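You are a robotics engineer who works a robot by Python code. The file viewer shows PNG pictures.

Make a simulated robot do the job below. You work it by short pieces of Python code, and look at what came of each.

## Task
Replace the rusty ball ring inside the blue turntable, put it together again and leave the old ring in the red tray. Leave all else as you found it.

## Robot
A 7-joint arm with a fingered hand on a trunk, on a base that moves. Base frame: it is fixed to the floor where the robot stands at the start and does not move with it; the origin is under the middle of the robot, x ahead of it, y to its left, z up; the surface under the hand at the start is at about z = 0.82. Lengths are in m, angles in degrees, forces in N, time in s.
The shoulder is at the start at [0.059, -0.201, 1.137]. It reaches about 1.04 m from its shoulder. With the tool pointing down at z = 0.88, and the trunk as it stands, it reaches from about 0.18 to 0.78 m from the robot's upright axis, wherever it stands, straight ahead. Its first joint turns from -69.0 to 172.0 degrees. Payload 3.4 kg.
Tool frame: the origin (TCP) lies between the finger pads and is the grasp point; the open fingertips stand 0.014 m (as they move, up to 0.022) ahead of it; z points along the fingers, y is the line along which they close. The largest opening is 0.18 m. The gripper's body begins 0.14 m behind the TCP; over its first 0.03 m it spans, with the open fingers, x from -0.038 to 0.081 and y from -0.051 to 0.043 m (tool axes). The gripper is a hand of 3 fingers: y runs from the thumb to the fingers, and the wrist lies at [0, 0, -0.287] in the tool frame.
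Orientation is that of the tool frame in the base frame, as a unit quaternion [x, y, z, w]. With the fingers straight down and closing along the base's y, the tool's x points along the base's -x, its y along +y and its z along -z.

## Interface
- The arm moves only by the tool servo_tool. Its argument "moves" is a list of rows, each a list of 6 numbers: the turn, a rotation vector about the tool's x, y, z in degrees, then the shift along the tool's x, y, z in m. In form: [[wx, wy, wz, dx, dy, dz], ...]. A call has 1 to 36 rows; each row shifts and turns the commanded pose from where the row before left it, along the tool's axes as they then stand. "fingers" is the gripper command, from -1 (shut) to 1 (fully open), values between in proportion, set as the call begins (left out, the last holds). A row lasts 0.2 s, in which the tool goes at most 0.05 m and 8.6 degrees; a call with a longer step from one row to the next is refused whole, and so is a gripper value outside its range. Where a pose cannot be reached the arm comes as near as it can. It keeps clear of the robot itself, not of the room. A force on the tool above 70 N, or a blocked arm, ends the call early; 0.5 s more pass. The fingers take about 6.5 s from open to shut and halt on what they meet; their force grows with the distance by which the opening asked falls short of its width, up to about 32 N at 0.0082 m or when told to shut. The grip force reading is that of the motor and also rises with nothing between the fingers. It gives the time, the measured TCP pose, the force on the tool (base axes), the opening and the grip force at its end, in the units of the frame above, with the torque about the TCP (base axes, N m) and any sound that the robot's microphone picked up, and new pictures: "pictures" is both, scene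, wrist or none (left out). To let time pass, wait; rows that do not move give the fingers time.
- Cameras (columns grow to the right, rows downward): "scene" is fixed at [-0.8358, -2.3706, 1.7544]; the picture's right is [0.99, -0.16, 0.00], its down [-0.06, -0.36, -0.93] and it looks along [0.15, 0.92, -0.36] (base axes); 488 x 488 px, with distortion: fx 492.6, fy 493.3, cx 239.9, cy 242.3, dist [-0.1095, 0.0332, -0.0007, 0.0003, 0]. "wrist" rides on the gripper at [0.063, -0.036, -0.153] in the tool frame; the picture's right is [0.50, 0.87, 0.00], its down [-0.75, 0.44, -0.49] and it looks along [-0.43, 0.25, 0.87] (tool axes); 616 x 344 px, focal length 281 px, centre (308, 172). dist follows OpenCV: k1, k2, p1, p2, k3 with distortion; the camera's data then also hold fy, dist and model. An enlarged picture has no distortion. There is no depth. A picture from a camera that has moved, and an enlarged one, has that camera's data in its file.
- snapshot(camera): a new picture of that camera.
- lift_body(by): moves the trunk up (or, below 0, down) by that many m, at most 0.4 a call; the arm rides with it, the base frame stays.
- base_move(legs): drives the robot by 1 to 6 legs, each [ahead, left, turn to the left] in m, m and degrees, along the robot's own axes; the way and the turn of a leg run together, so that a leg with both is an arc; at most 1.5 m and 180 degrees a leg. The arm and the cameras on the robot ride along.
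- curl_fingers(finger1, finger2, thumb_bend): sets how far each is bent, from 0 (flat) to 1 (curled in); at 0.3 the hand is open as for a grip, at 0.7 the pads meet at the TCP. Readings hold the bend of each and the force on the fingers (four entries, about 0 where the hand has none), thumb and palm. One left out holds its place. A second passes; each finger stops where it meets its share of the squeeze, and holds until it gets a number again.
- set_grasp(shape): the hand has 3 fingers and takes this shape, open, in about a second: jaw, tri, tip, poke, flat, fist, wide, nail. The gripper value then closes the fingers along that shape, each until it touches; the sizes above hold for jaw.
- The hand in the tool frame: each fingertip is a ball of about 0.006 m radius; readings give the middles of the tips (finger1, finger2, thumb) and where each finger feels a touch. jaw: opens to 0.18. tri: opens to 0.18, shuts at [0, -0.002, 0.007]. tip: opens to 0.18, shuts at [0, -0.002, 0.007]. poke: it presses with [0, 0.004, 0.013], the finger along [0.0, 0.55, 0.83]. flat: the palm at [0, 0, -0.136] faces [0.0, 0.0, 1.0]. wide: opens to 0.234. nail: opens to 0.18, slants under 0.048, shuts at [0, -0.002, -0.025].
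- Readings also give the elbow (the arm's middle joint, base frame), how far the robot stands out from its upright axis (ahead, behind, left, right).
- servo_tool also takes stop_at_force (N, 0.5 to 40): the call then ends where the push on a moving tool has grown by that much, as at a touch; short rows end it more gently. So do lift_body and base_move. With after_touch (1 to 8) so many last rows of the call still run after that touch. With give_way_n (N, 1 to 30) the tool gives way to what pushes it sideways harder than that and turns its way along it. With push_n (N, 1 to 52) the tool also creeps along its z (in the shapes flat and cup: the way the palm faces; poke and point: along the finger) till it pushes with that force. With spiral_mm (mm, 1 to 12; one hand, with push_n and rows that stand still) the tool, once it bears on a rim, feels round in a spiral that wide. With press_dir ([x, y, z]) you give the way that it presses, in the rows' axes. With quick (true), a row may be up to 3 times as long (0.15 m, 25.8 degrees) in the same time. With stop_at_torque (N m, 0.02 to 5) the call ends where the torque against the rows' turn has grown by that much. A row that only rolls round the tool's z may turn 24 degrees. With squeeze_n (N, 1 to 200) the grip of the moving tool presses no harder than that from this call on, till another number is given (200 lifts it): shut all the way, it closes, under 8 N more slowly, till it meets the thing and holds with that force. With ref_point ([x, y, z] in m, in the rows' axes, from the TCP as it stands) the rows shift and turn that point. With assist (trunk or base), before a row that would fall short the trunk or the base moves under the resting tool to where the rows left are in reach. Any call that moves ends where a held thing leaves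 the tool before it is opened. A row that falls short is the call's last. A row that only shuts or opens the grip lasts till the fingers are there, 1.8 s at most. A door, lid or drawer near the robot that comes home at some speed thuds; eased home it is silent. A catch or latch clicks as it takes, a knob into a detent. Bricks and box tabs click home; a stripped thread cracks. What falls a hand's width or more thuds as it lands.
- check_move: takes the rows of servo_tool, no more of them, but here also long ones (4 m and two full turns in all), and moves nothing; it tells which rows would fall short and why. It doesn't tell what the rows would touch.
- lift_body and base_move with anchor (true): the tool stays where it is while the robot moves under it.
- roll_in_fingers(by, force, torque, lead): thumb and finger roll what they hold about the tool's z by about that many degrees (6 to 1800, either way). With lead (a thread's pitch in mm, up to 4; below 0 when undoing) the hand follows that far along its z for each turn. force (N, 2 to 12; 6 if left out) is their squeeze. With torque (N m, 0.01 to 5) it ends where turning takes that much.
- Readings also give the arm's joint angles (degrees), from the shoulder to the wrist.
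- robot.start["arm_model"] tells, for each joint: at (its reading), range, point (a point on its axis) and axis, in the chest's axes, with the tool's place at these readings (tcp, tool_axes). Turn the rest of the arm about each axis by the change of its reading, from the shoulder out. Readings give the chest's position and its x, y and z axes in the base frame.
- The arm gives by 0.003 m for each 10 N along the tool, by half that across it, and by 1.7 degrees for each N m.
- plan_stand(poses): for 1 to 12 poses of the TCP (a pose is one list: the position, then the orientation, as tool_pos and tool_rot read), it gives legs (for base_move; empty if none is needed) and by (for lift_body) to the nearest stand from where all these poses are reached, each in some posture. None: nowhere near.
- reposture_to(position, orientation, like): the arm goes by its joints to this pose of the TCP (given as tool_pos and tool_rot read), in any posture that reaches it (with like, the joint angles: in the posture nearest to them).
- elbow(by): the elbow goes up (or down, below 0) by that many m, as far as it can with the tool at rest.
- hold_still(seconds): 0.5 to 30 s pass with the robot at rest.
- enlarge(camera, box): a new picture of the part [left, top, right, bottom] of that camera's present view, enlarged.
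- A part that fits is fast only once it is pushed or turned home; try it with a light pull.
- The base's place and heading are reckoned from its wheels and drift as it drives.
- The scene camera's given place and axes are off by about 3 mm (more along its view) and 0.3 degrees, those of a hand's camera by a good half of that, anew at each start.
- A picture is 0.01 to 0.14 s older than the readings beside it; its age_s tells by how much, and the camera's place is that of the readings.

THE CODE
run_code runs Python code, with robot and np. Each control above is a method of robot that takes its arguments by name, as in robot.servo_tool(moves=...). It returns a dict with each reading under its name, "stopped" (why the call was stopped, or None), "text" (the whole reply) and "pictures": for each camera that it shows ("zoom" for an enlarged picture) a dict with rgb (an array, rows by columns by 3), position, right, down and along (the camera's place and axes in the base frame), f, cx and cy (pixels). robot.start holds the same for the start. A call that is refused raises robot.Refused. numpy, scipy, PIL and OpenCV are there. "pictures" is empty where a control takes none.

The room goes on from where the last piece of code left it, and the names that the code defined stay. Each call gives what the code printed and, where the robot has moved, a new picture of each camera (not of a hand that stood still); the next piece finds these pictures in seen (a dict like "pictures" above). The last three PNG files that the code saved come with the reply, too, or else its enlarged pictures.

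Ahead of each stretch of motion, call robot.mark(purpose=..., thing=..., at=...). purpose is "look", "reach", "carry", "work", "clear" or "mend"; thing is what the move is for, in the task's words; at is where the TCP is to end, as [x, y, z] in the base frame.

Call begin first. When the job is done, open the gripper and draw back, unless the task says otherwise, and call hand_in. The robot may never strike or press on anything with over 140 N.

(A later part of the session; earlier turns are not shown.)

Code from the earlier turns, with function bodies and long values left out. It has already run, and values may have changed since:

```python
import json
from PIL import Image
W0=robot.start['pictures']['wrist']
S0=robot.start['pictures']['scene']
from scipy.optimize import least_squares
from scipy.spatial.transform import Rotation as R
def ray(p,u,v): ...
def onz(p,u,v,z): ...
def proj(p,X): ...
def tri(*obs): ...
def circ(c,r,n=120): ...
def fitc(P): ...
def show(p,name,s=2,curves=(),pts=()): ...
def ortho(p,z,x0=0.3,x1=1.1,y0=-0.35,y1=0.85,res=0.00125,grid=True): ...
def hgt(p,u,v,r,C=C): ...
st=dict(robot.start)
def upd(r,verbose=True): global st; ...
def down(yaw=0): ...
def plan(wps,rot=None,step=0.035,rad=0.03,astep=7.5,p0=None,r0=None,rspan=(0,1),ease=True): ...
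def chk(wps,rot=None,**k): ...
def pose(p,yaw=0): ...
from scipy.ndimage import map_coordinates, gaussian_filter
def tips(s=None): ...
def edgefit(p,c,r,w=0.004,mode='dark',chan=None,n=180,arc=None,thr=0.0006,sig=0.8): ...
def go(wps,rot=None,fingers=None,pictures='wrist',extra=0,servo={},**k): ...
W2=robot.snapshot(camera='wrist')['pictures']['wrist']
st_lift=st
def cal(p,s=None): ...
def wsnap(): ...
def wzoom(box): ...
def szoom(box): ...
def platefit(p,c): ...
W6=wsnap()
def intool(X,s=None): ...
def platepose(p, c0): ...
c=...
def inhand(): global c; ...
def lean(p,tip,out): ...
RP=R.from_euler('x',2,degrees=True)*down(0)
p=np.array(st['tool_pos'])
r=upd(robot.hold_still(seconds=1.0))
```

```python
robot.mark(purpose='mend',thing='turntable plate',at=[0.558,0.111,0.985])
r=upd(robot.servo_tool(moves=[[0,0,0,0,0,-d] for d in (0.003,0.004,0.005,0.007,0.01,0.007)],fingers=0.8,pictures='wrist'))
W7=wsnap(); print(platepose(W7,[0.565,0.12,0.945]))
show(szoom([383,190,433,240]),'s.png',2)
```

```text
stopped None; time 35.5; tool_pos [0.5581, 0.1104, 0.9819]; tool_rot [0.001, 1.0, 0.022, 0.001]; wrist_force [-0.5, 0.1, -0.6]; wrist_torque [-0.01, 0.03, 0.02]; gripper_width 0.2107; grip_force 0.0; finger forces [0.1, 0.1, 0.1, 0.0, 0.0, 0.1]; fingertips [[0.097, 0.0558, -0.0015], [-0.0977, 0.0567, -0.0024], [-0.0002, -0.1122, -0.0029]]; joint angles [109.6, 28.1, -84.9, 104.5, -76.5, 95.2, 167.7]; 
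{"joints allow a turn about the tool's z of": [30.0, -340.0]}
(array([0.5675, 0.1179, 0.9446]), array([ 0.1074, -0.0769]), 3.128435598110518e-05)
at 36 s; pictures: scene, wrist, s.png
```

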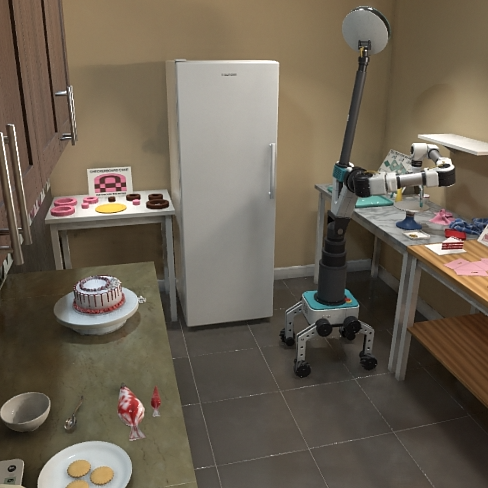

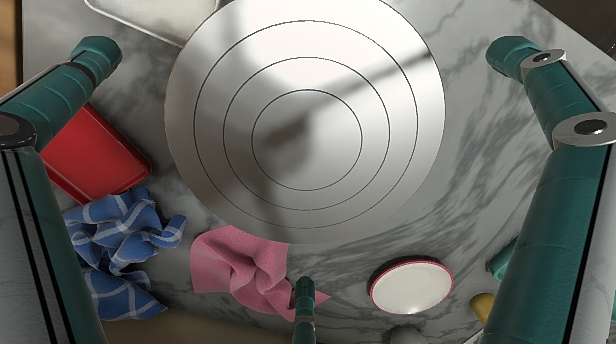

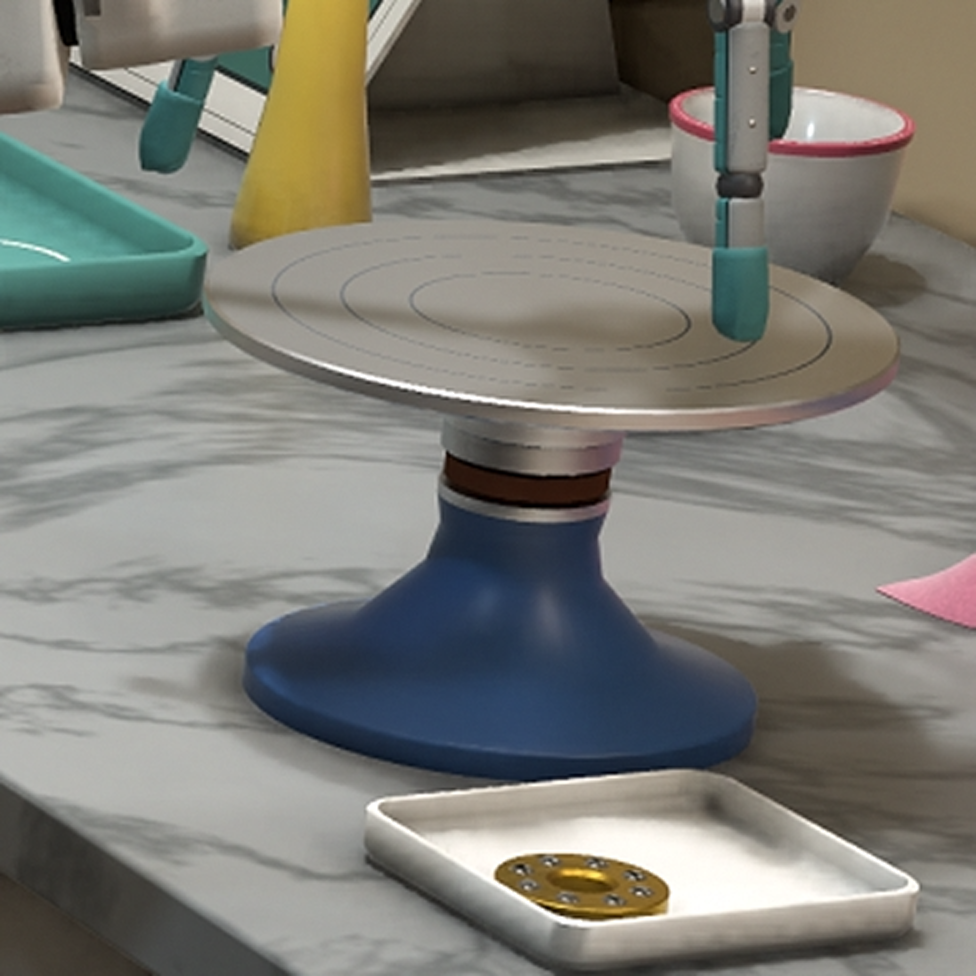

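```python
def loadpic(name):
    j=json.load(open('pics/'+name+'.json')); p={k:(np.array(v) if isinstance(v,list) else v) for k,v in j.items()}; p['rgb']=np.array(Image.open('pics/'+name+'.png').convert('RGB')); return p
print({k:v for k,v in loadpic('056_zoom').items() if k!='rgb'})
# scene camera correction from the plate (known from the wrist camera)
Zc=szoom([383,190,433,240])
cP=np.array([0.5673,0.1180,0.9450])
print('projected',(proj(Zc,circ(cP,0.04)).min(0)+.5)*2,(proj(Zc,circ(cP,0.04)).max(0)+.5)*2)
cc,rr,n,m=edgefit(Zc,cP+[0.005,0,0],0.06,w=0.008,thr=0.0015); print(cc,rr,n,m)
d0=np.r_[cc,cP[2]]-Zc['position']; d1=cP-Zc['position']; d0/=np.linalg.norm(d0); d1/=np.linalg.norm(d1)
RS=R.from_rotvec(np.cross(d0,d1)); print(np.degrees(RS.magnitude()))
def scal(p):
    q=dict(p)
    for k in ('right','down','along'): q[k]=RS.apply(p[k])
    return q
def szoom(box): return scal(robot.enlarge(camera='scene',box=box)['pictures']['zoom'])
sB=dict(tool_pos=[0.5578,0.1174,0.9296],tool_rot=[-0.001,1,-0.001,0.001])
pB=scal(loadpic('056_zoom')); e1=np.array([0.866,0.5,0]); n1=np.array([0.5,-0.866,0])
for nm,s_,w_ in (('mid',(292,221),(577,127)),('dist',(227,344),(527,62))):
    X,e=tri((pB,s_[0]/2,s_[1]/2),(W6,*w_)); t=intool(X,sB); print(nm,'r',t@e1,'lat',t@n1,'z',t[2],e)
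def onplane(p,u,v,s,n,lat):
    Rt=R.from_quat(s['tool_rot']); o=intool(p['position'],s); d=Rt.inv().apply(ray(p,u,v)); return o+d*(lat-o@n)/(d@n)
W0c=cal(W0,robot.start); show(wzoom([470,20,616,170]),'a.png',2); show(wzoom([230,220,380,344]),'b.png',2); show(loadpic('046_wrist'),'c.png',2)
```

```text
{'position': array([-0.8358, -2.3706,  1.7544]), 'right': array([ 0.9868, -0.162 ,  0.    ]), 'down': array([-0.0583, -0.3551, -0.933 ]), 'along': array([ 0.1511,  0.9207, -0.3599]), 'f': 3840.9, 'cx': -1086.1, 'cy': 499.8, 'age_s': 0.043}
projected [398.3345 274.8598] [676.5632 351.4459]
[0.5718 0.1187] 0.06014 156 180
0.07140264241051283
mid r 0.0837805975553737 lat 0.0074350638822457725 z -0.08443076141499194 [np.float64(0.0003307764852728168), np.float64(0.0003307764852723745)]
dist r 0.10201198061848502 lat 0.00622638880077528 z -0.036446678446760236 [np.float64(0.00032245966658915956), np.float64(0.0003224596665893969)]
at 36 s; pictures: a.png, b.png, c.png
```

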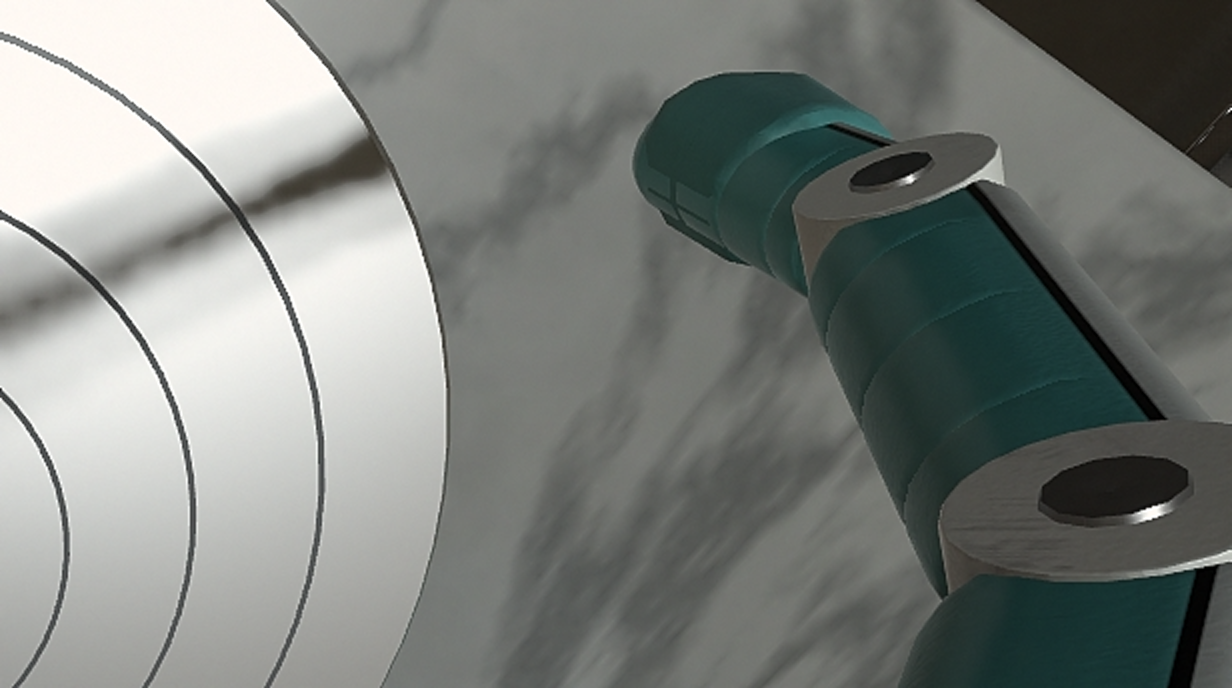

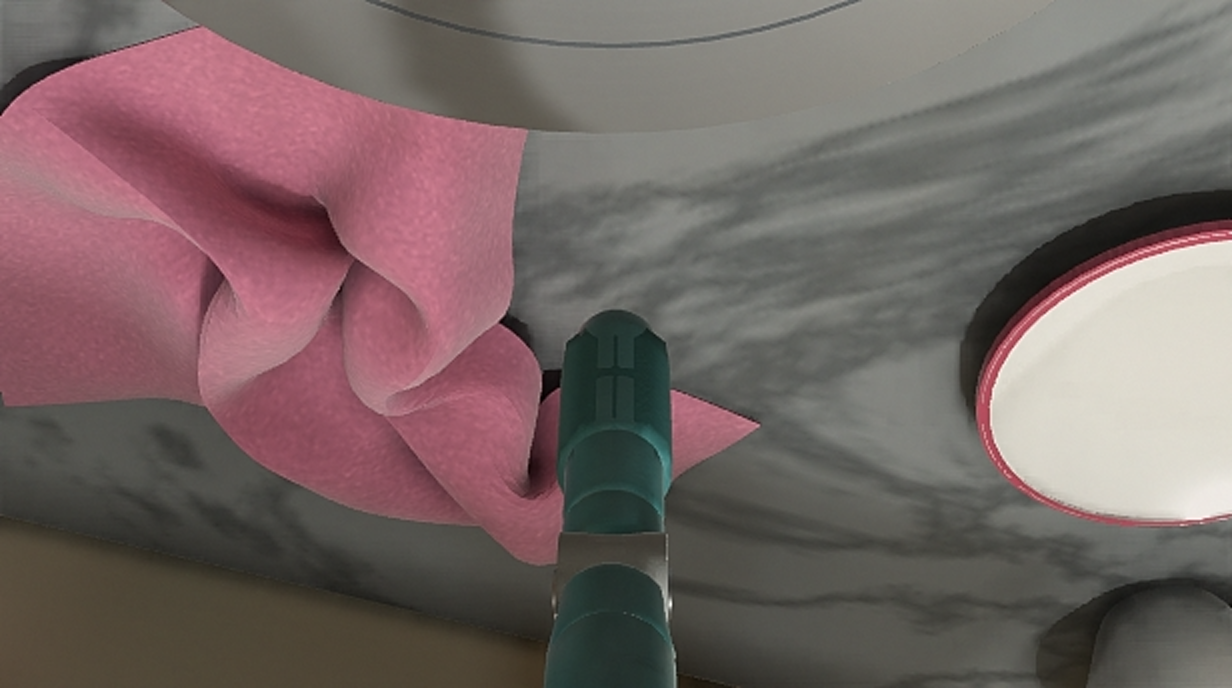

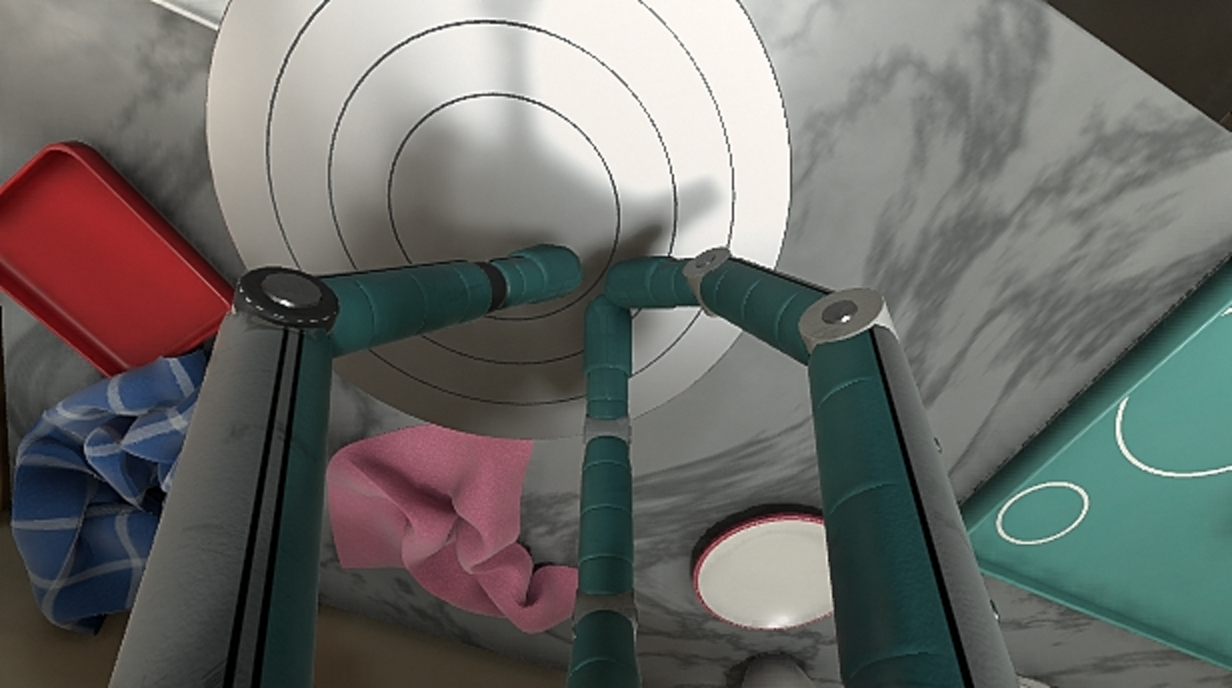

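```python
s4=st_lift; p4=cal(loadpic('046_wrist'),s4)
s2=dict(tool_pos=[0.5496,0.1539,0.9407],tool_rot=[-0.001,1,0,-0.002]); p2=cal(W2,s2)
for nm,p,s,m_,d_ in (('jaw',W0c,robot.start,(528,132),(488.5,72.5)),('shut',p4,s4,(420,156),(353.5,130.5)),('wide',p2,s2,(625,126),(582,48)),('grip',W6,sB,(577,127),(527,62))):
    a=onplane(p,*m_,s,n1,0.0075); b=onplane(p,*d_,s,n1,0.0063); print(nm,'mid',round(a@e1,4),round(a[2],4),'dist',round(b@e1,4),round(b[2],4))
for nm,p,s,m_ in (('jaw',W0c,robot.start,(63.5,129.5)),('shut',p4,s4,(146,144.5))):
    print('thumb mid',nm,onplane(p,*m_,s,np.array([1.,0,0]),0.009))
AM=robot.start['arm_model']; AP=np.array(AM['point']); AA=np.array(AM['axis']); AA/=np.linalg.norm(AA,axis=1)[:,None]; A0=np.array(AM['at']); AR=np.array(AM['range'])
print(AM['tool_axes'])
def rodr(a,t):
    K=np.array([[0,-a[2],a[1]],[a[2],0,-a[0]],[-a[1],a[0],0]]); return np.eye(3)+np.sin(t)*K+(1-np.cos(t))*K@K
def fk(q,cp,ca):
    M=np.eye(3); t=np.zeros(3); J=[]; Ax=[]
    for i in range(7):
        J.append(M@AP[i]+t); Ax.append(M@AA[i]); Ri=rodr(AA[i],np.radians(q[i]-A0[i])); t=t+M@(AP[i]-Ri@AP[i]); M=M@Ri
    C=np.array(ca).T
    return C@(M@np.array(AM['tcp'])+t)+cp, C@M@np.array(AM['tool_axes']).T, np.array(J)@C.T+cp, np.array(Ax)@C.T
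p_,R_,J_,_=fk(st['joint angles'],np.array(st['chest position']),st['chest axes']); print(p_,st['tool_pos'],R.from_matrix(R_).as_quat(),st['tool_rot']);print(J_); print(st['chest position'],st['robot x, y, heading'],st['elbow'])
```

```text
jaw mid 0.0765 -0.0808 dist 0.0921 -0.0327
shut mid 0.0494 -0.0706 dist 0.0324 -0.0232
wide mid 0.0866 -0.0939 dist 0.1111 -0.0508
grip mid 0.0835 -0.0842 dist 0.1022 -0.0368
thumb mid jaw [ 0.009  -0.0762 -0.0816]
thumb mid shut [ 0.009  -0.0584 -0.075 ]
[[-0.9907, 0.0001, -0.1364], [0.0006, 1.0, -0.0038], [0.1364, -0.0039, -0.9906]]
[0.555  0.1119 0.9852] [0.5581, 0.1104, 0.9819] [0.0026 0.9998 0.0217 0.0028] [0.001, 1.0, 0.022, 0.001]
[[ 0.1667 -0.0204  1.1392]
 [ 0.1661 -0.0953  1.1391]
 [ 0.2653 -0.1504  1.1607]
 [ 0.5109 -0.2508  1.2171]
 [ 0.5657 -0.1486  1.2396]
 [ 0.5533  0.0994  1.2721]
 [ 0.5536  0.1018  1.2172]]
[0.1522, 0.103, 1.1411] [0.1049, 0.1044, -0.3] [0.5099, -0.2509, 1.2157]
at 36 s; pictures: none, as the robot has not moved
```

```python
def fork(h,pitch=2.5,roll=0):
    M=R.from_matrix(np.array([[0,-1,0],[0,0,-1],[1,0,0]],float).T)
    return R.from_euler('z',h,degrees=True)*R.from_euler('y',-pitch,degrees=True)*R.from_euler('x',roll,degrees=True)*M
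CA=np.array(robot.start['chest axes']); CP=np.array([0.045,-0.002,1.138])
def ik(p,Rt,q0,cp,ca,it=60):
    q=np.array(q0,float); mid=AR.mean(1); half=(AR[:,1]-AR[:,0])/2
    for k in range(it):
        t,M,J,Ax=fk(q,cp,ca); e=np.r_[p-t,0.3*R.from_matrix(Rt@M.T).as_rotvec()]
        Jm=np.r_[np.cross(Ax,t-J).T,0.3*Ax.T]; Ji=Jm.T@np.linalg.inv(Jm@Jm.T+1e-4*np.eye(6))
        g=-((q-mid)/half)**5*0.25
        dq=Ji@e+(np.eye(7)-Ji@Jm)@g*(k<it-8); dq*=min(1,0.35/np.abs(dq).max()); q=np.clip(q+np.degrees(dq),AR[:,0],AR[:,1])
    t,M,J,Ax=fk(q,cp,ca); return q,np.linalg.norm(e),J,t
def evalstand(bx,by,h,park,verbose=False):
    cp=CP+[bx,by,0]; hv=np.array([np.cos(np.radians(h)),np.sin(np.radians(h)),0]); Cc=np.array([0.567,0.118,0]); Pk=np.r_[park,0]
    L=[(Cc-hv*0.12+[0,0,.95],fork(h)),(Cc+hv*.01+[0,0,1.02],fork(h)),(Pk+hv*.01+[0,0,1.0],fork(h)),(Pk+hv*.01+[0,0,.87],fork(h)),(Pk-hv*.125+[0,0,.87],fork(h)),(Pk-hv*.125+[0,0,.95],fork(h))]
    q=np.array([0,45,0,110,0,0,0.]); m=[];cl=[]
    for p,Rt in L:
        q,e,J,t=ik(p,Rt.as_matrix(),q,cp,CA,it=30)
        pts=np.r_[np.linspace(J[3],J[5],8),np.linspace(J[5],t,6)]
        ax=np.c_[bx+0.045*np.clip((pts[:,2]-0.8)/0.33,0,1),np.full(len(pts),by)]
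        d=np.linalg.norm(pts[:,:2]-ax,axis=1).min(); mm=np.minimum(q-AR[:,0],AR[:,1]-q).min() if e<2e-3 else -99
        m.append(mm);cl.append(d)
        if verbose: print(np.round(q),'elbow',J[3],'wrist',J[5],round(d,3),round(e,4))
    return min(m),min(cl)
import time; t0=time.time(); out=[]
for h in (0,20,40,60):
  for bx in (-0.3,-0.2,-0.1,0.0,0.1):
    for by in (0.1,0.25,0.4):
        m,cl=evalstand(bx,by,h,[0.45,0.31]); red=np.hypot(0.76-bx-0.06,-0.07-by+0.2)
        if m>-50 and cl>0.16: print(h,bx,by,round(m,1),round(cl,3),'red tray dist',round(red,2))
print(time.time()-t0)
```

```text
0 -0.3 0.1 15.3 0.272 red tray dist 1.0
0 -0.3 0.25 33.6 0.288 red tray dist 1.01
0 -0.3 0.4 19.9 0.328 red tray dist 1.04
0 -0.2 0.1 12.9 0.183 red tray dist 0.9
0 -0.2 0.25 20.8 0.192 red tray dist 0.91
0 -0.2 0.4 9.0 0.237 red tray dist 0.94
20 -0.3 0.1 29.0 0.325 red tray dist 1.0
20 -0.3 0.25 23.2 0.352 red tray dist 1.01
20 -0.3 0.4 21.1 0.414 red tray dist 1.04
20 -0.2 0.1 24.4 0.238 red tray dist 0.9
20 -0.2 0.25 11.4 0.257 red tray dist 0.91
20 -0.2 0.4 8.5 0.336 red tray dist 0.94
20 -0.1 0.25 3.6 0.165 red tray dist 0.81
40 -0.3 0.1 35.5 0.403 red tray dist 1.0
40 -0.3 0.25 33.6 0.457 red tray dist 1.01
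40 -0.3 0.4 38.0 0.395 red tray dist 1.04
40 -0.2 0.1 20.9 0.32 red tray dist 0.9
40 -0.2 0.25 17.8 0.376 red tray dist 0.91
40 -0.2 0.4 23.7 0.378 red tray dist 0.94
40 -0.1 0.1 10.1 0.223 red tray dist 0.8
40 -0.1 0.25 5.6 0.253 red tray dist 0.81
40 -0.1 0.4 12.6 0.41 red tray dist 0.84
40 0.0 0.4 2.2 0.291 red tray dist 0.75
60 -0.3 0.1 27.0 0.361 red tray dist 1.0
60 -0.3 0.25 38.6 0.401 red tray dist 1.01
60 -0.2 0.1 34.0 0.346 red tray dist 0.9
60 -0.2 0.25 36.1 0.386 red tray dist 0.91
60 -0.2 0.4 33.4 0.432 red tray dist 0.94
60 -0.1 0.1 20.7 0.345 red tray dist 0.8
60 -0.1 0.25 21.0 0.371 red tray dist 0.81
60 -0.1 0.4 28.3 0.412 red tray dist 0.84
60 0.0 0.1 7.6 0.246 red tray dist 0.7
60 0.0 0.25 9.0 0.326 red tray dist 0.71
60 0.0 0.4 14.1 0.371 red tray dist 0.75
60 0.1 0.4 2.8 0.316 red tray dist 0.66
4.23173451423645
at 36 s; pictures: none, as the robot has not moved
```

```python
def rows_from(poses,p0=None,r0=None):
    pp=np.array(st['tool_pos'] if p0 is None else p0,float); rp=R.from_quat(st['tool_rot']) if r0 is None else r0; rows=[]
    for p,r in poses:
        p=np.array(p,float); rows.append([float(x) for x in np.r_[np.degrees((rp.inv()*r).as_rotvec()),rp.inv().apply(p-pp)]]); pp,rp=p,r
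    return rows
def bez(P,t):
    P=[np.array(p,float) for p in P]
    while len(P)>1: P=[(1-t)*a+t*b for a,b in zip(P[:-1],P[1:])]
    return P[0]
def ease(n): w=np.r_[0.35,0.7,np.ones(n-4),0.7,0.3]; return np.cumsum(w)/w.sum()
def handpts(rt):
    s=np.interp(rt,[0.007,0.055,0.124],[1,0.6,0]); a=np.radians(np.array([47.6,29.6,18])*(1-s)+np.array([16.6,-19.7,-40])*s)
    K=[np.array([0.025,-0.15])]
    for L,x in zip((0.085,0.0505,0.04),a): K.append(K[-1]+L*np.array([np.sin(x),np.cos(x)]))
    K=np.concatenate([np.linspace(K[i],K[i+1],8) for i in range(3)])
    return np.concatenate([np.c_[K[:,0]*d[0],K[:,0]*d[1],K[:,1]] for d in ((0.866,0.5),(-0.866,0.5),(0,-1))])
def dcyl(P,c,r,z0,z1):
    a=np.maximum(np.linalg.norm(P[:,:2]-c[:2],axis=1)-r,0); b=np.maximum(np.maximum(z0-P[:,2],P[:,2]-z1),0); return np.hypot(a,b).min()
H=60; hv=np.array([np.cos(np.radians(H)),np.sin(np.radians(H)),0]); lv=np.array([-hv[1],hv[0],0]); up=np.array([0,0,1.])
CC=np.array([0.5673,0.118,0]); PK=np.array([0.45,0.31,0])
def swing(a,b,r0):  # tilt fraction a, spin fraction b, from a downward orientation r0 to the fork
    return R.from_rotvec(-lv*np.radians(92.5)*a)*(r0*R.from_rotvec((r0.inv()*down(H+90)).as_rotvec()*b))
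print((swing(1,1,down(0)).inv()*fork(H)).magnitude())
for sh in ([-0.125,0.115,0],[-0.125,0.2,0],[-0.105,0.0,0]):
    sh=np.array(sh); p0=np.array(st['tool_pos'])+sh; r0=R.from_quat(st['tool_rot']); pre=CC-hv*0.16+up*0.935
    poses=[(bez([p0,p0+[-0.04,-0.08,0.04],pre-hv*0.05+[-0.04,0.02,0.03],pre],t),swing(t,t,r0)) for t in ease(25)]
    print(sh,'clear',min(dcyl(p+r_.apply(handpts(0.112)),CC,0.1,0.938,0.945) for p,r_ in poses))
    more=[(CC+hv*.01+up*.95,fork(H)),(CC+hv*.01+up*1.02,fork(H)),(PK+hv*.01+up*1.0,fork(H)),(PK+hv*.01+up*.868,fork(H)),(PK-hv*.125+up*.868,fork(H)),(PK-hv*.125+up*.96,fork(H))]
    print(robot.check_move(moves=rows_from([(p-sh,r_) for p,r_ in poses+more]))['text'])
    print(robot.check_move(moves=rows_from([(np.array(p)-sh,down(y)) for p,y in (([0.567,0.118,0.9],30),([0.5,-0.07,0.83],30),([0.76,-0.07,0.92],30),([0.76,-0.07,0.83],30))]))['text'])
```

```text
1.6711069443220836e-16
[-0.125  0.115  0.   ] clear 0.032401428101747315
every row is in reach
fingertips at the last pose, as now bent (base frame): [[0.597, 0.038, 0.903], [0.428, 0.134, 0.903], [0.508, 0.079, 1.071]]
every row is in reach
fingertips at the last pose, as now bent (base frame): [[0.774, -0.185, 0.831], [0.942, -0.088, 0.832], [0.942, -0.282, 0.832]]
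[-0.125  0.2    0.   ] clear 0.03195518743343682
every row is in reach
fingertips at the last pose, as now bent (base frame): [[0.597, -0.047, 0.903], [0.429, 0.049, 0.902], [0.509, -0.006, 1.07]]
every row is in reach
fingertips at the last pose, as now bent (base frame): [[0.774, -0.27, 0.831], [0.942, -0.173, 0.832], [0.942, -0.367, 0.832]]
[-0.105  0.     0.   ] clear 0.04799716177330726
every row is in reach
fingertips at the last pose, as now bent (base frame): [[0.577, 0.153, 0.903], [0.409, 0.249, 0.903], [0.489, 0.194, 1.07]]
every row is in reach
fingertips at the last pose, as now bent (base frame): [[0.754, -0.07, 0.831], [0.922, 0.027, 0.833], [0.922, -0.167, 0.832]]
at 36 s; pictures: scene, wrist
```

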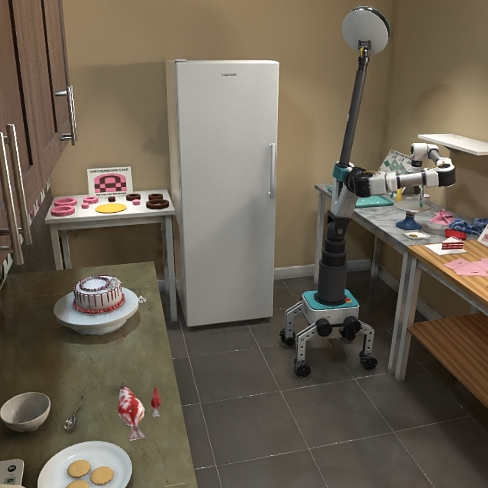

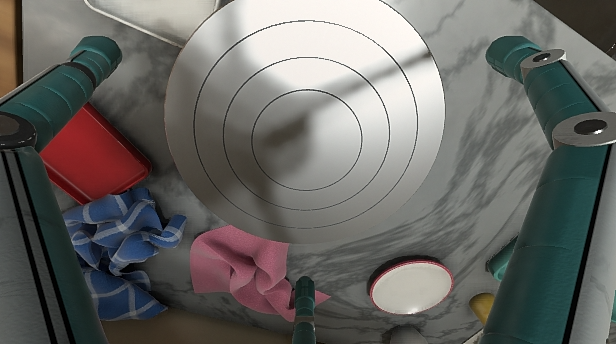

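```python
print('fridge',onz(S0,273,317,0),onz(S0,186,327,0))
pre=CC-hv*0.16+up*0.912
robot.mark(purpose='reach',thing='turntable plate',at=[float(x) for x in pre])
upd(robot.base_move(legs=[[-0.125,0.115,0]]))
p0=np.array(st['tool_pos']); r0=R.from_quat(st['tool_rot'])
W8=wsnap(); show(W8,'w0.png',2,[circ([0.5673,0.118,0.945],0.1)])
poses=[(bez([p0,p0+[-0.04,-0.08,0.04],pre-hv*0.05+[-0.04,0.02,0.05],pre],t),swing(t,t,r0)) for t in ease(25)]
print('clear',min(dcyl(p+r_.apply(handpts(0.112)),CC,0.1,0.938,0.945) for p,r_ in poses),min((p+r_.apply(handpts(0.112)))[:,2].min() for p,r_ in poses))
r=upd(robot.servo_tool(moves=rows_from(poses),fingers=-0.14,squeeze_n=8,pictures='wrist')); print(st['elbow'])
show(szoom([350,170,450,270]),'s.png',2,pts=tips())
```

```text
fridge [-0.1057  0.626   0.    ] [-0.7241  0.5892  0.    ]
stopped None; time 37.6; tool_pos [0.4351, 0.2259, 0.982]; tool_rot [0.002, 1.0, 0.024, 0.001]; wrist_force [0.7, 0.1, 1.5]; wrist_torque [-0.02, 0.01, -0.01]; gripper_width 0.2107; grip_force 0.2; finger forces [0.0, 0.1, 0.0, 0.0, 0.1, 0.0]; fingertips [[0.097, 0.0558, -0.0015], [-0.0977, 0.0567, -0.0024], [-0.0002, -0.1122, -0.0029]]; joint angles [109.6, 28.2, -84.9, 104.7, -76.6, 95.0, 167.7]; 
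clear 0.03140727758764127 0.8471138279582502
stopped None; time 43.1; tool_pos [0.4868, -0.0193, 0.9115]; tool_rot [-0.667, 0.178, -0.189, 0.698]; wrist_force [1.0, -0.2, -1.4]; wrist_torque [0.02, -0.01, 0.0]; gripper_width 0.0992; grip_force 0.0; finger forces [0.0, 0.0, 0.0, 0.1, 0.0, 0.0]; fingertips [[0.0494, 0.028, 0.0072], [-0.0494, 0.0273, 0.0067], [0.0004, -0.056, 0.0066]]; joint angles [90.1, 90.1, -129.3, 117.1, 31.3, 47.9, -155.8]; 
{"joints allow a turn about the tool's z of": [320.0, -10.0]}
[0.059, -0.3626, 1.1143]
at 43 s; pictures: scene, wrist, w0.png, s.png
```

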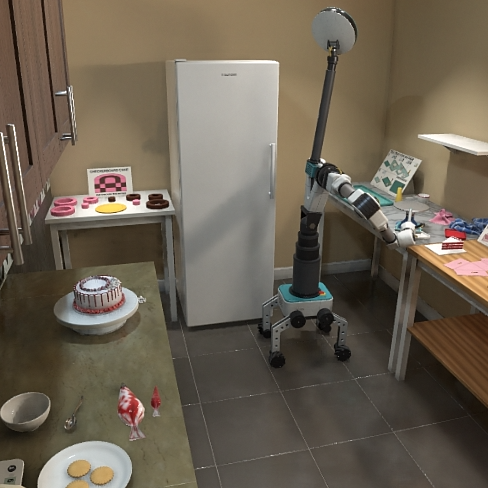

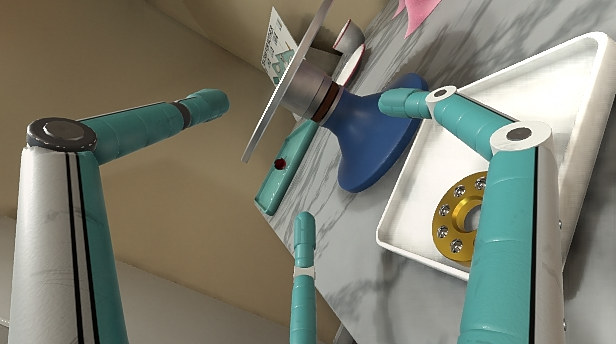

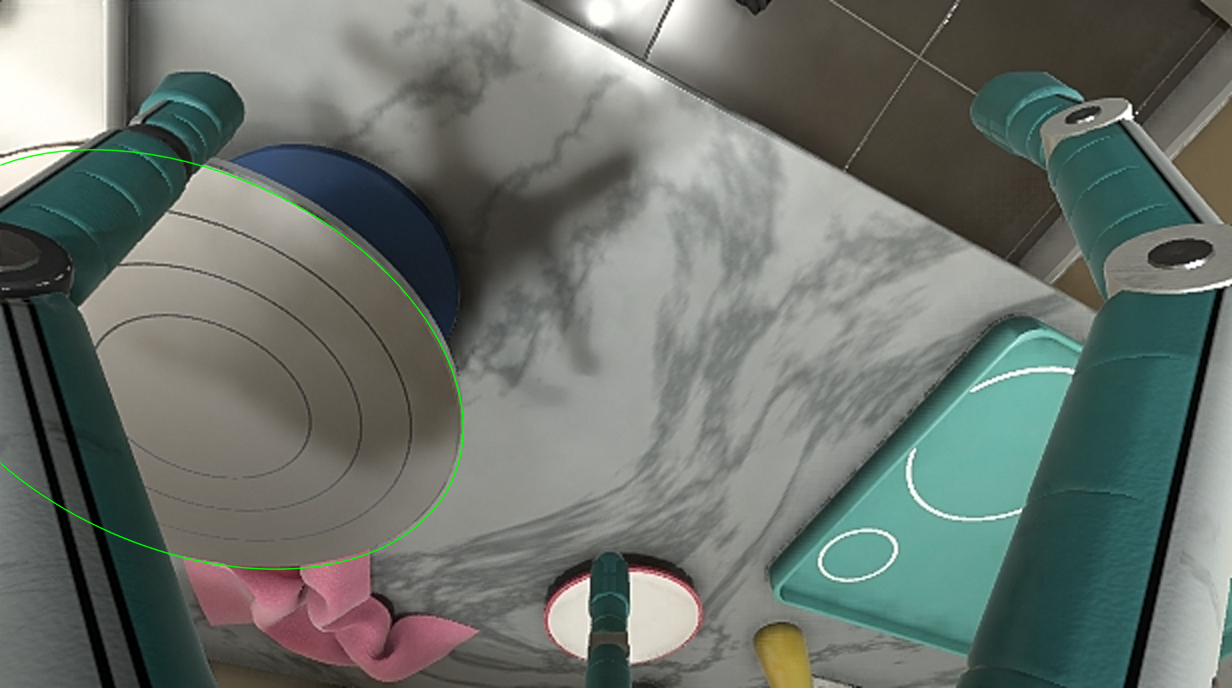

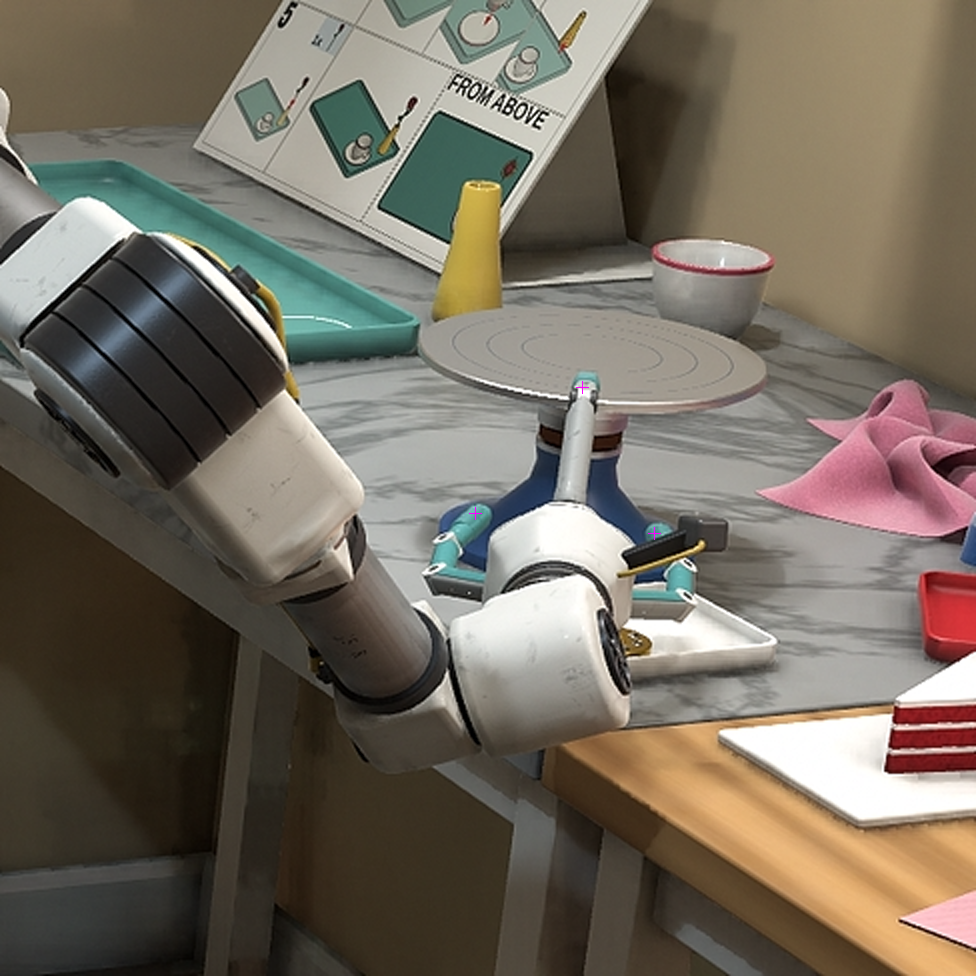

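```python
W9=wsnap(); s9=st
a=onplane(W9,519,134,st,n1,0.0075); b=onplane(W9,440,93,st,n1,0.0063); print('mid',a@e1,a[2],'dist',b@e1,b[2])
print('thumb mid',onplane(W9,62,129,st,np.array([1.,0,0]),0.009))
c8,t8,e8=platepose(W8,[0.566,0.118,0.945]); print(c8,t8,e8)
Z9=wzoom([230,0,430,200])
show(Z9,'a.png',2,[circ([c8[0],c8[1],z_],r_) for z_,r_ in ((0.945,0.1),(0.939,0.1),(0.91,0.026),(0.891,0.026),(0.821,0.075))])
print('tool z',R.from_quat(st['tool_rot']).apply([0,0,1]),'x',R.from_quat(st['tool_rot']).apply([1,0,0]))
Image.fromarray(ortho(W8,0.82,x0=0.3,x1=0.8,y0=0,y1=0.6,res=0.00075,grid=0.05)).save('o1.png')
```

```text
mid 0.07622905010061845 -0.07804959473066755 dist 0.07526329387557126 -0.0259858555066403
thumb mid [ 0.009  -0.0778 -0.079 ]
[0.5657 0.1161 0.9461] [ 0.0022 -0.0808] 4.1261973763521975e-05
tool z [0.5009 0.8643 0.0464] x [ 0.8651 -0.5015  0.0036]
at 43 s; pictures: a.png, o1.png
```

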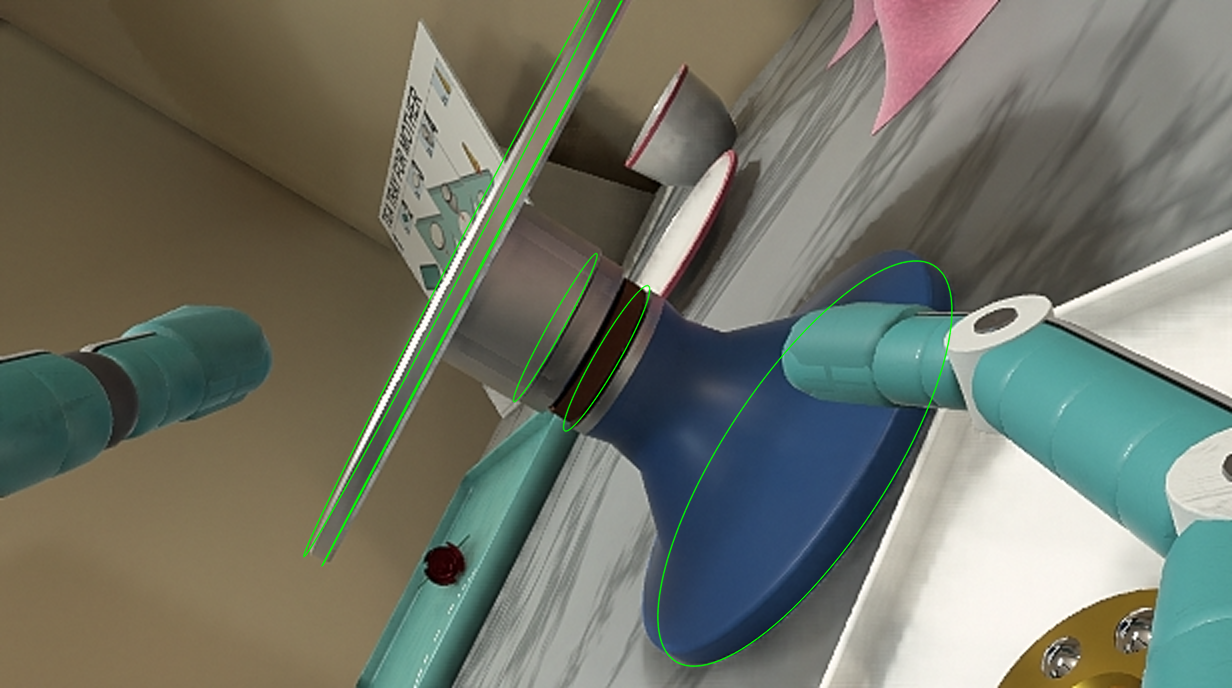

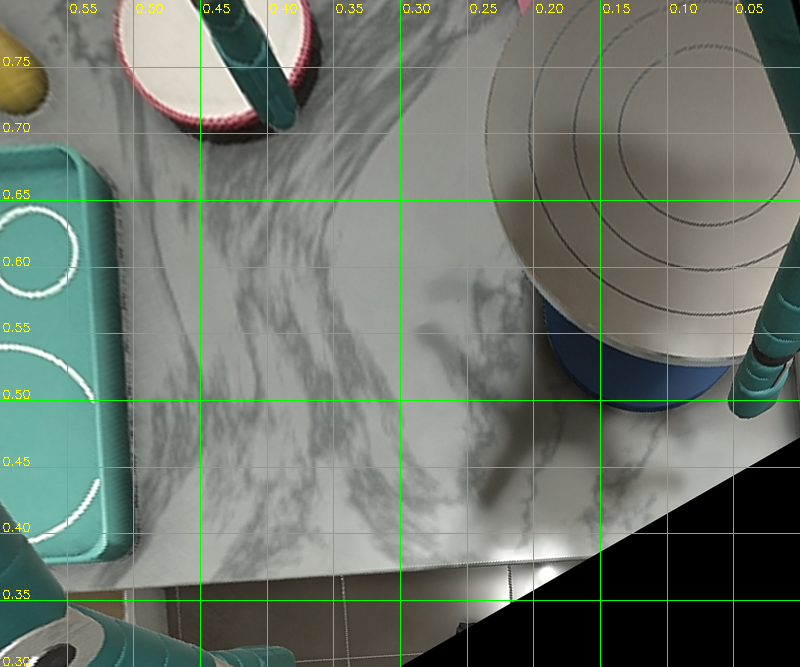

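```python
CC=np.array([0.566,0.1163,0]); PK=np.array([0.437,0.31,0])
tgt=CC+hv*0.013+up*0.955
robot.mark(purpose='reach',thing='turntable plate',at=[float(x) for x in tgt])
r=go([CC-hv*0.09+up*0.951,tgt],fork(H,2.8),fingers=0.03,step=0.025,rad=0.04)
W10=wsnap(); show(W10,'w.png',2,[circ([CC[0],CC[1],z_],r_) for z_,r_ in ((0.945,0.1),(0.945,0.06))],pts=tips())
print(platepose(W10,CC+up*0.945))
show(szoom([380,185,440,245]),'s.png',2,pts=tips())
```

```text
stopped None; time 45.8; tool_pos [0.5731, 0.1262, 0.9541]; tool_rot [-0.667, 0.179, -0.188, 0.699]; wrist_force [-0.7, 0.3, 0.0]; wrist_torque [-0.02, -0.01, 0.02]; gripper_width 0.1184; grip_force 0.0; finger forces [0.1, 0.0, 0.0, 0.0, 0.0, 0.1]; fingertips [[0.0572, 0.0332, 0.0072], [-0.0578, 0.0332, 0.0071], [-0.0007, -0.0657, 0.0059]]; joint angles [80.0, 73.4, -106.0, 125.1, 58.5, 25.7, -173.7]; 
{"joints allow a turn about the tool's z of": [350.0, 0.0]}
(array([0.5671, 0.1159, 0.9455]), array([0.0524, 0.182 ]), 4.5132172267196846e-05)
at 46 s; pictures: scene, wrist, w.png, s.png
```

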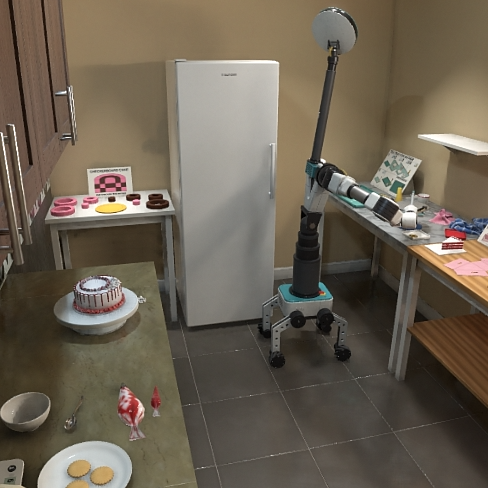

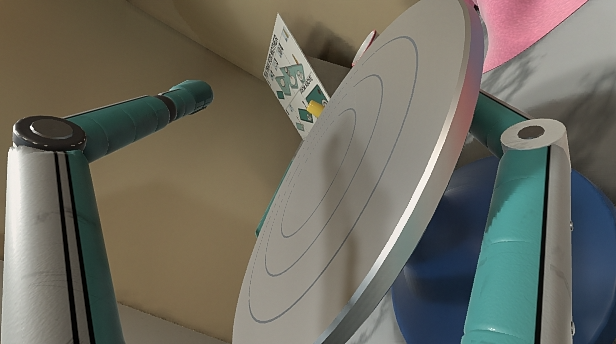

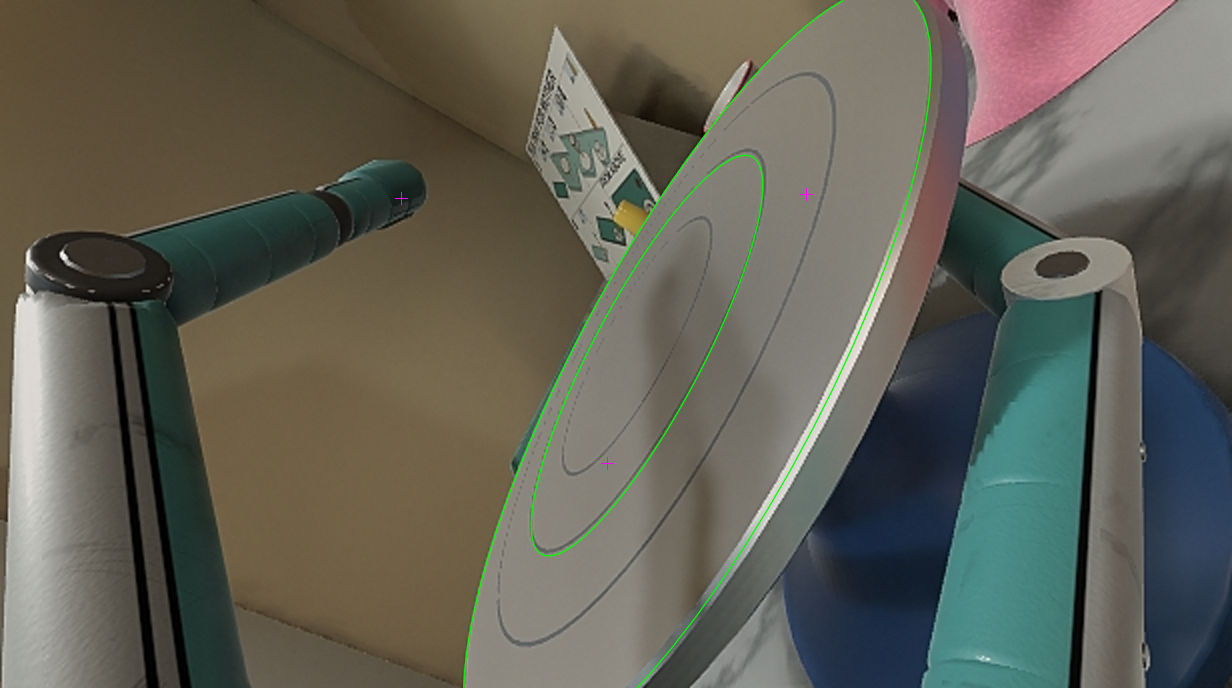

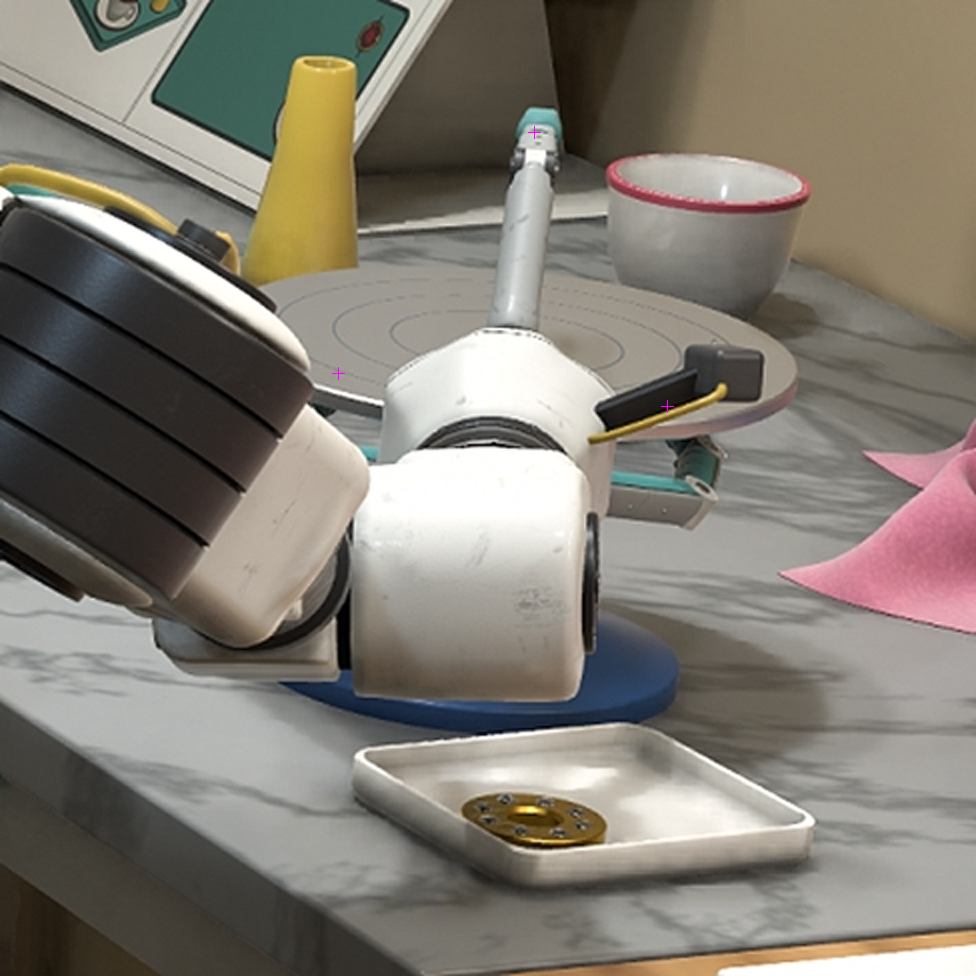

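```python
RF=fork(H,2.8)
path=[CC+hv*.013+up*1.02,PK+hv*.013+up*1.0,PK+hv*.013+up*.868,PK-hv*.125+up*.868,PK-hv*.125+up*.96]
print(robot.check_move(moves=plan(path,RF,step=0.025))['text'])
def inhand(guess=None):
    global c
    Rt=R.from_quat(st['tool_rot']); p=wsnap(); c,t,e=platepose(p,np.array(st['tool_pos'])+Rt.apply([0,0.017,-0.013]) if guess is None else guess)
    tv=np.r_[t,0]; print('centre',c,'plate pitch up %.2f roll %.2f'%(-tv@lv,tv@hv),'in tool',intool(c),round(e,5),'tool pitch %.2f'%np.degrees(np.arcsin(Rt.apply([0,0,1])[2]))); return c,t
robot.mark(purpose='carry',thing='turntable plate',at=[float(x) for x in path[0]])
p=np.array(st['tool_pos'])
r=go([p+hv*0.001+up*0.018],step=0.004,extra=1); inhand()
```

```text
every row is in reach
fingertips at the last pose, as now bent (base frame): [[0.427, 0.181, 0.929], [0.328, 0.238, 0.929], [0.376, 0.205, 1.028]]
stopped None; time 48.0; tool_pos [0.5749, 0.1267, 0.9721]; tool_rot [-0.666, 0.179, -0.187, 0.7]; wrist_force [-0.7, 0.2, -8.1]; wrist_torque [0.09, -0.04, -0.01]; gripper_width 0.1193; grip_force 0.1; finger forces [3.5, 4.0, 0.0, 0.0, 0.0, 0.1]; fingertips [[0.058, 0.0353, 0.0071], [-0.0575, 0.034, 0.0063], [-0.0007, -0.0657, 0.0059]]; joint angles [80.9, 74.3, -104.4, 126.6, 58.8, 23.9, -172.5]; 
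{'touch': [[0.0576, 0.031, 0.0071], [-0.0578, 0.0294, 0.0081], None], "joints allow a turn about the tool's z of": [350.0, -100.0]}
centre [0.5678 0.1176 0.9512] plate pitch up 2.86 roll 0.81 in tool [-0.0016  0.0203 -0.0124] 0.00038 tool pitch 2.83
at 48 s; pictures: scene, wrist
```

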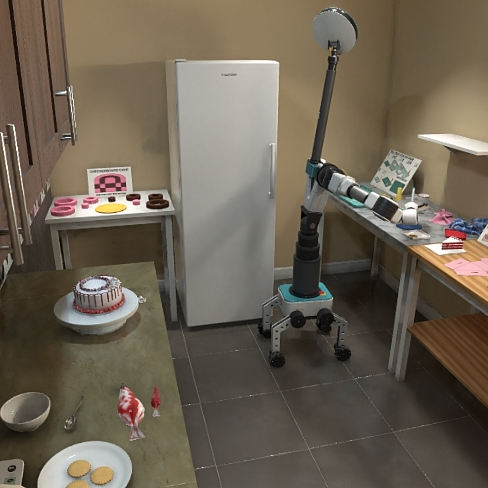

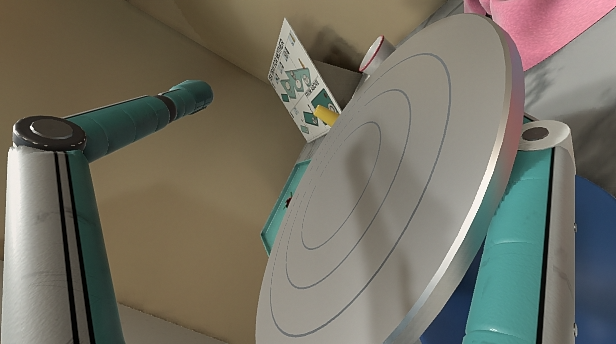

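```python
def platepose2(p,c0,t0=(0,0)):
    g=p['rgb'].astype(float).mean(2); rid=gaussian_filter(g,2.5)-gaussian_filter(g,0.7); rid=np.clip(rid,0,8)
    tt=np.linspace(0,2*np.pi,120,endpoint=False); L=np.concatenate([np.c_[r_*np.cos(tt),r_*np.sin(tt),0*tt] for r_ in (0.04,0.06,0.08)])
    rb=gaussian_filter(rid,1.2); rng=np.random.default_rng(1)
    def sc(x):
        q=proj(p,x[:3]+R.from_rotvec([x[3],x[4],0]).apply(L)); return map_coordinates(rb,[q[:,1],q[:,0]],order=1).mean()
    mu=np.r_[c0,np.radians(t0)]; X=mu+rng.normal(size=(2500,5))*[0.004,0.004,0.004,0.04,0.04]
    for it in range(7):
        S=np.array([sc(x) for x in X]); E=X[np.argsort(-S)[:20]]; X=np.r_[E,E[rng.integers(0,20,500)]+rng.normal(size=(500,5))*np.array([0.0015,0.0015,0.001,0.012,0.012])*0.65**it]
    x=E[0]; g=gaussian_filter(g,0.6)
    for w in (0.004,0.003):
        Rm=R.from_rotvec([x[3],x[4],0]); obs=[]
        for r_ in (0.04,0.06,0.08):
            for t in tt:
                rr=np.linspace(r_-w,r_+w,41); P=x[:3]+Rm.apply(np.c_[rr*np.cos(t),rr*np.sin(t),0*rr]); q=proj(p,P)
                if q.min()<1 or q[:,0].max()>g.shape[1]-2 or q[:,1].max()>g.shape[0]-2: continue
                v=map_coordinates(g,[q[:,1],q[:,0]],order=3,prefilter=False); s=v-np.linspace(v[0],v[-1],41)
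                if s.min()<-4: obs.append(np.r_[ray(p,*q[np.argmin(s)]),r_])
        obs=np.array(obs)
        def res(x):
            nn=R.from_rotvec([x[3],x[4],0]).apply([0,0,1]); t=((x[:3]-p['position'])@nn)/(obs[:,:3]@nn)
            return np.linalg.norm(p['position']+obs[:,:3]*t[:,None]-x[:3],axis=1)-obs[:,3]
        x=least_squares(res,x,loss='cauchy',f_scale=0.0003).x
    return x[:3],np.degrees(x[3:]),float(np.median(np.abs(res(x))))
def inhand(guess=None,img=None):
    global c
    Rt=R.from_quat(st['tool_rot']); p=wsnap(); c,t,e=platepose2(p,np.array(st['tool_pos'])+Rt.apply([0,0.022,-0.013]) if guess is None else guess)
    tv=np.r_[t,0]; print('centre',c,'plate pitch up %.2f roll %.2f'%(-tv@lv,tv@hv),'in tool',intool(c),round(e,5),'tool pitch %.2f roll %.2f'%(np.degrees(np.arcsin(Rt.apply([0,0,1])[2])),-np.degrees(np.arcsin(Rt.apply([1,0,0])[2]))))
    if img: show(p,img,2,[c+R.from_rotvec(np.radians(tv)).apply(circ([0,0,0],r_)) for r_ in (0.06,0.1)],pts=tips())
    return c,t
inhand(img='w.png')
show(szoom([380,185,440,245]),'s.png',2,pts=tips())
```

```text
centre [0.5676 0.1174 0.9494] plate pitch up 0.06 roll 0.38 in tool [-0.0016  0.0221 -0.0128] 2e-05 tool pitch 2.83 roll 0.09
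at 48 s; pictures: w.png, s.png
```

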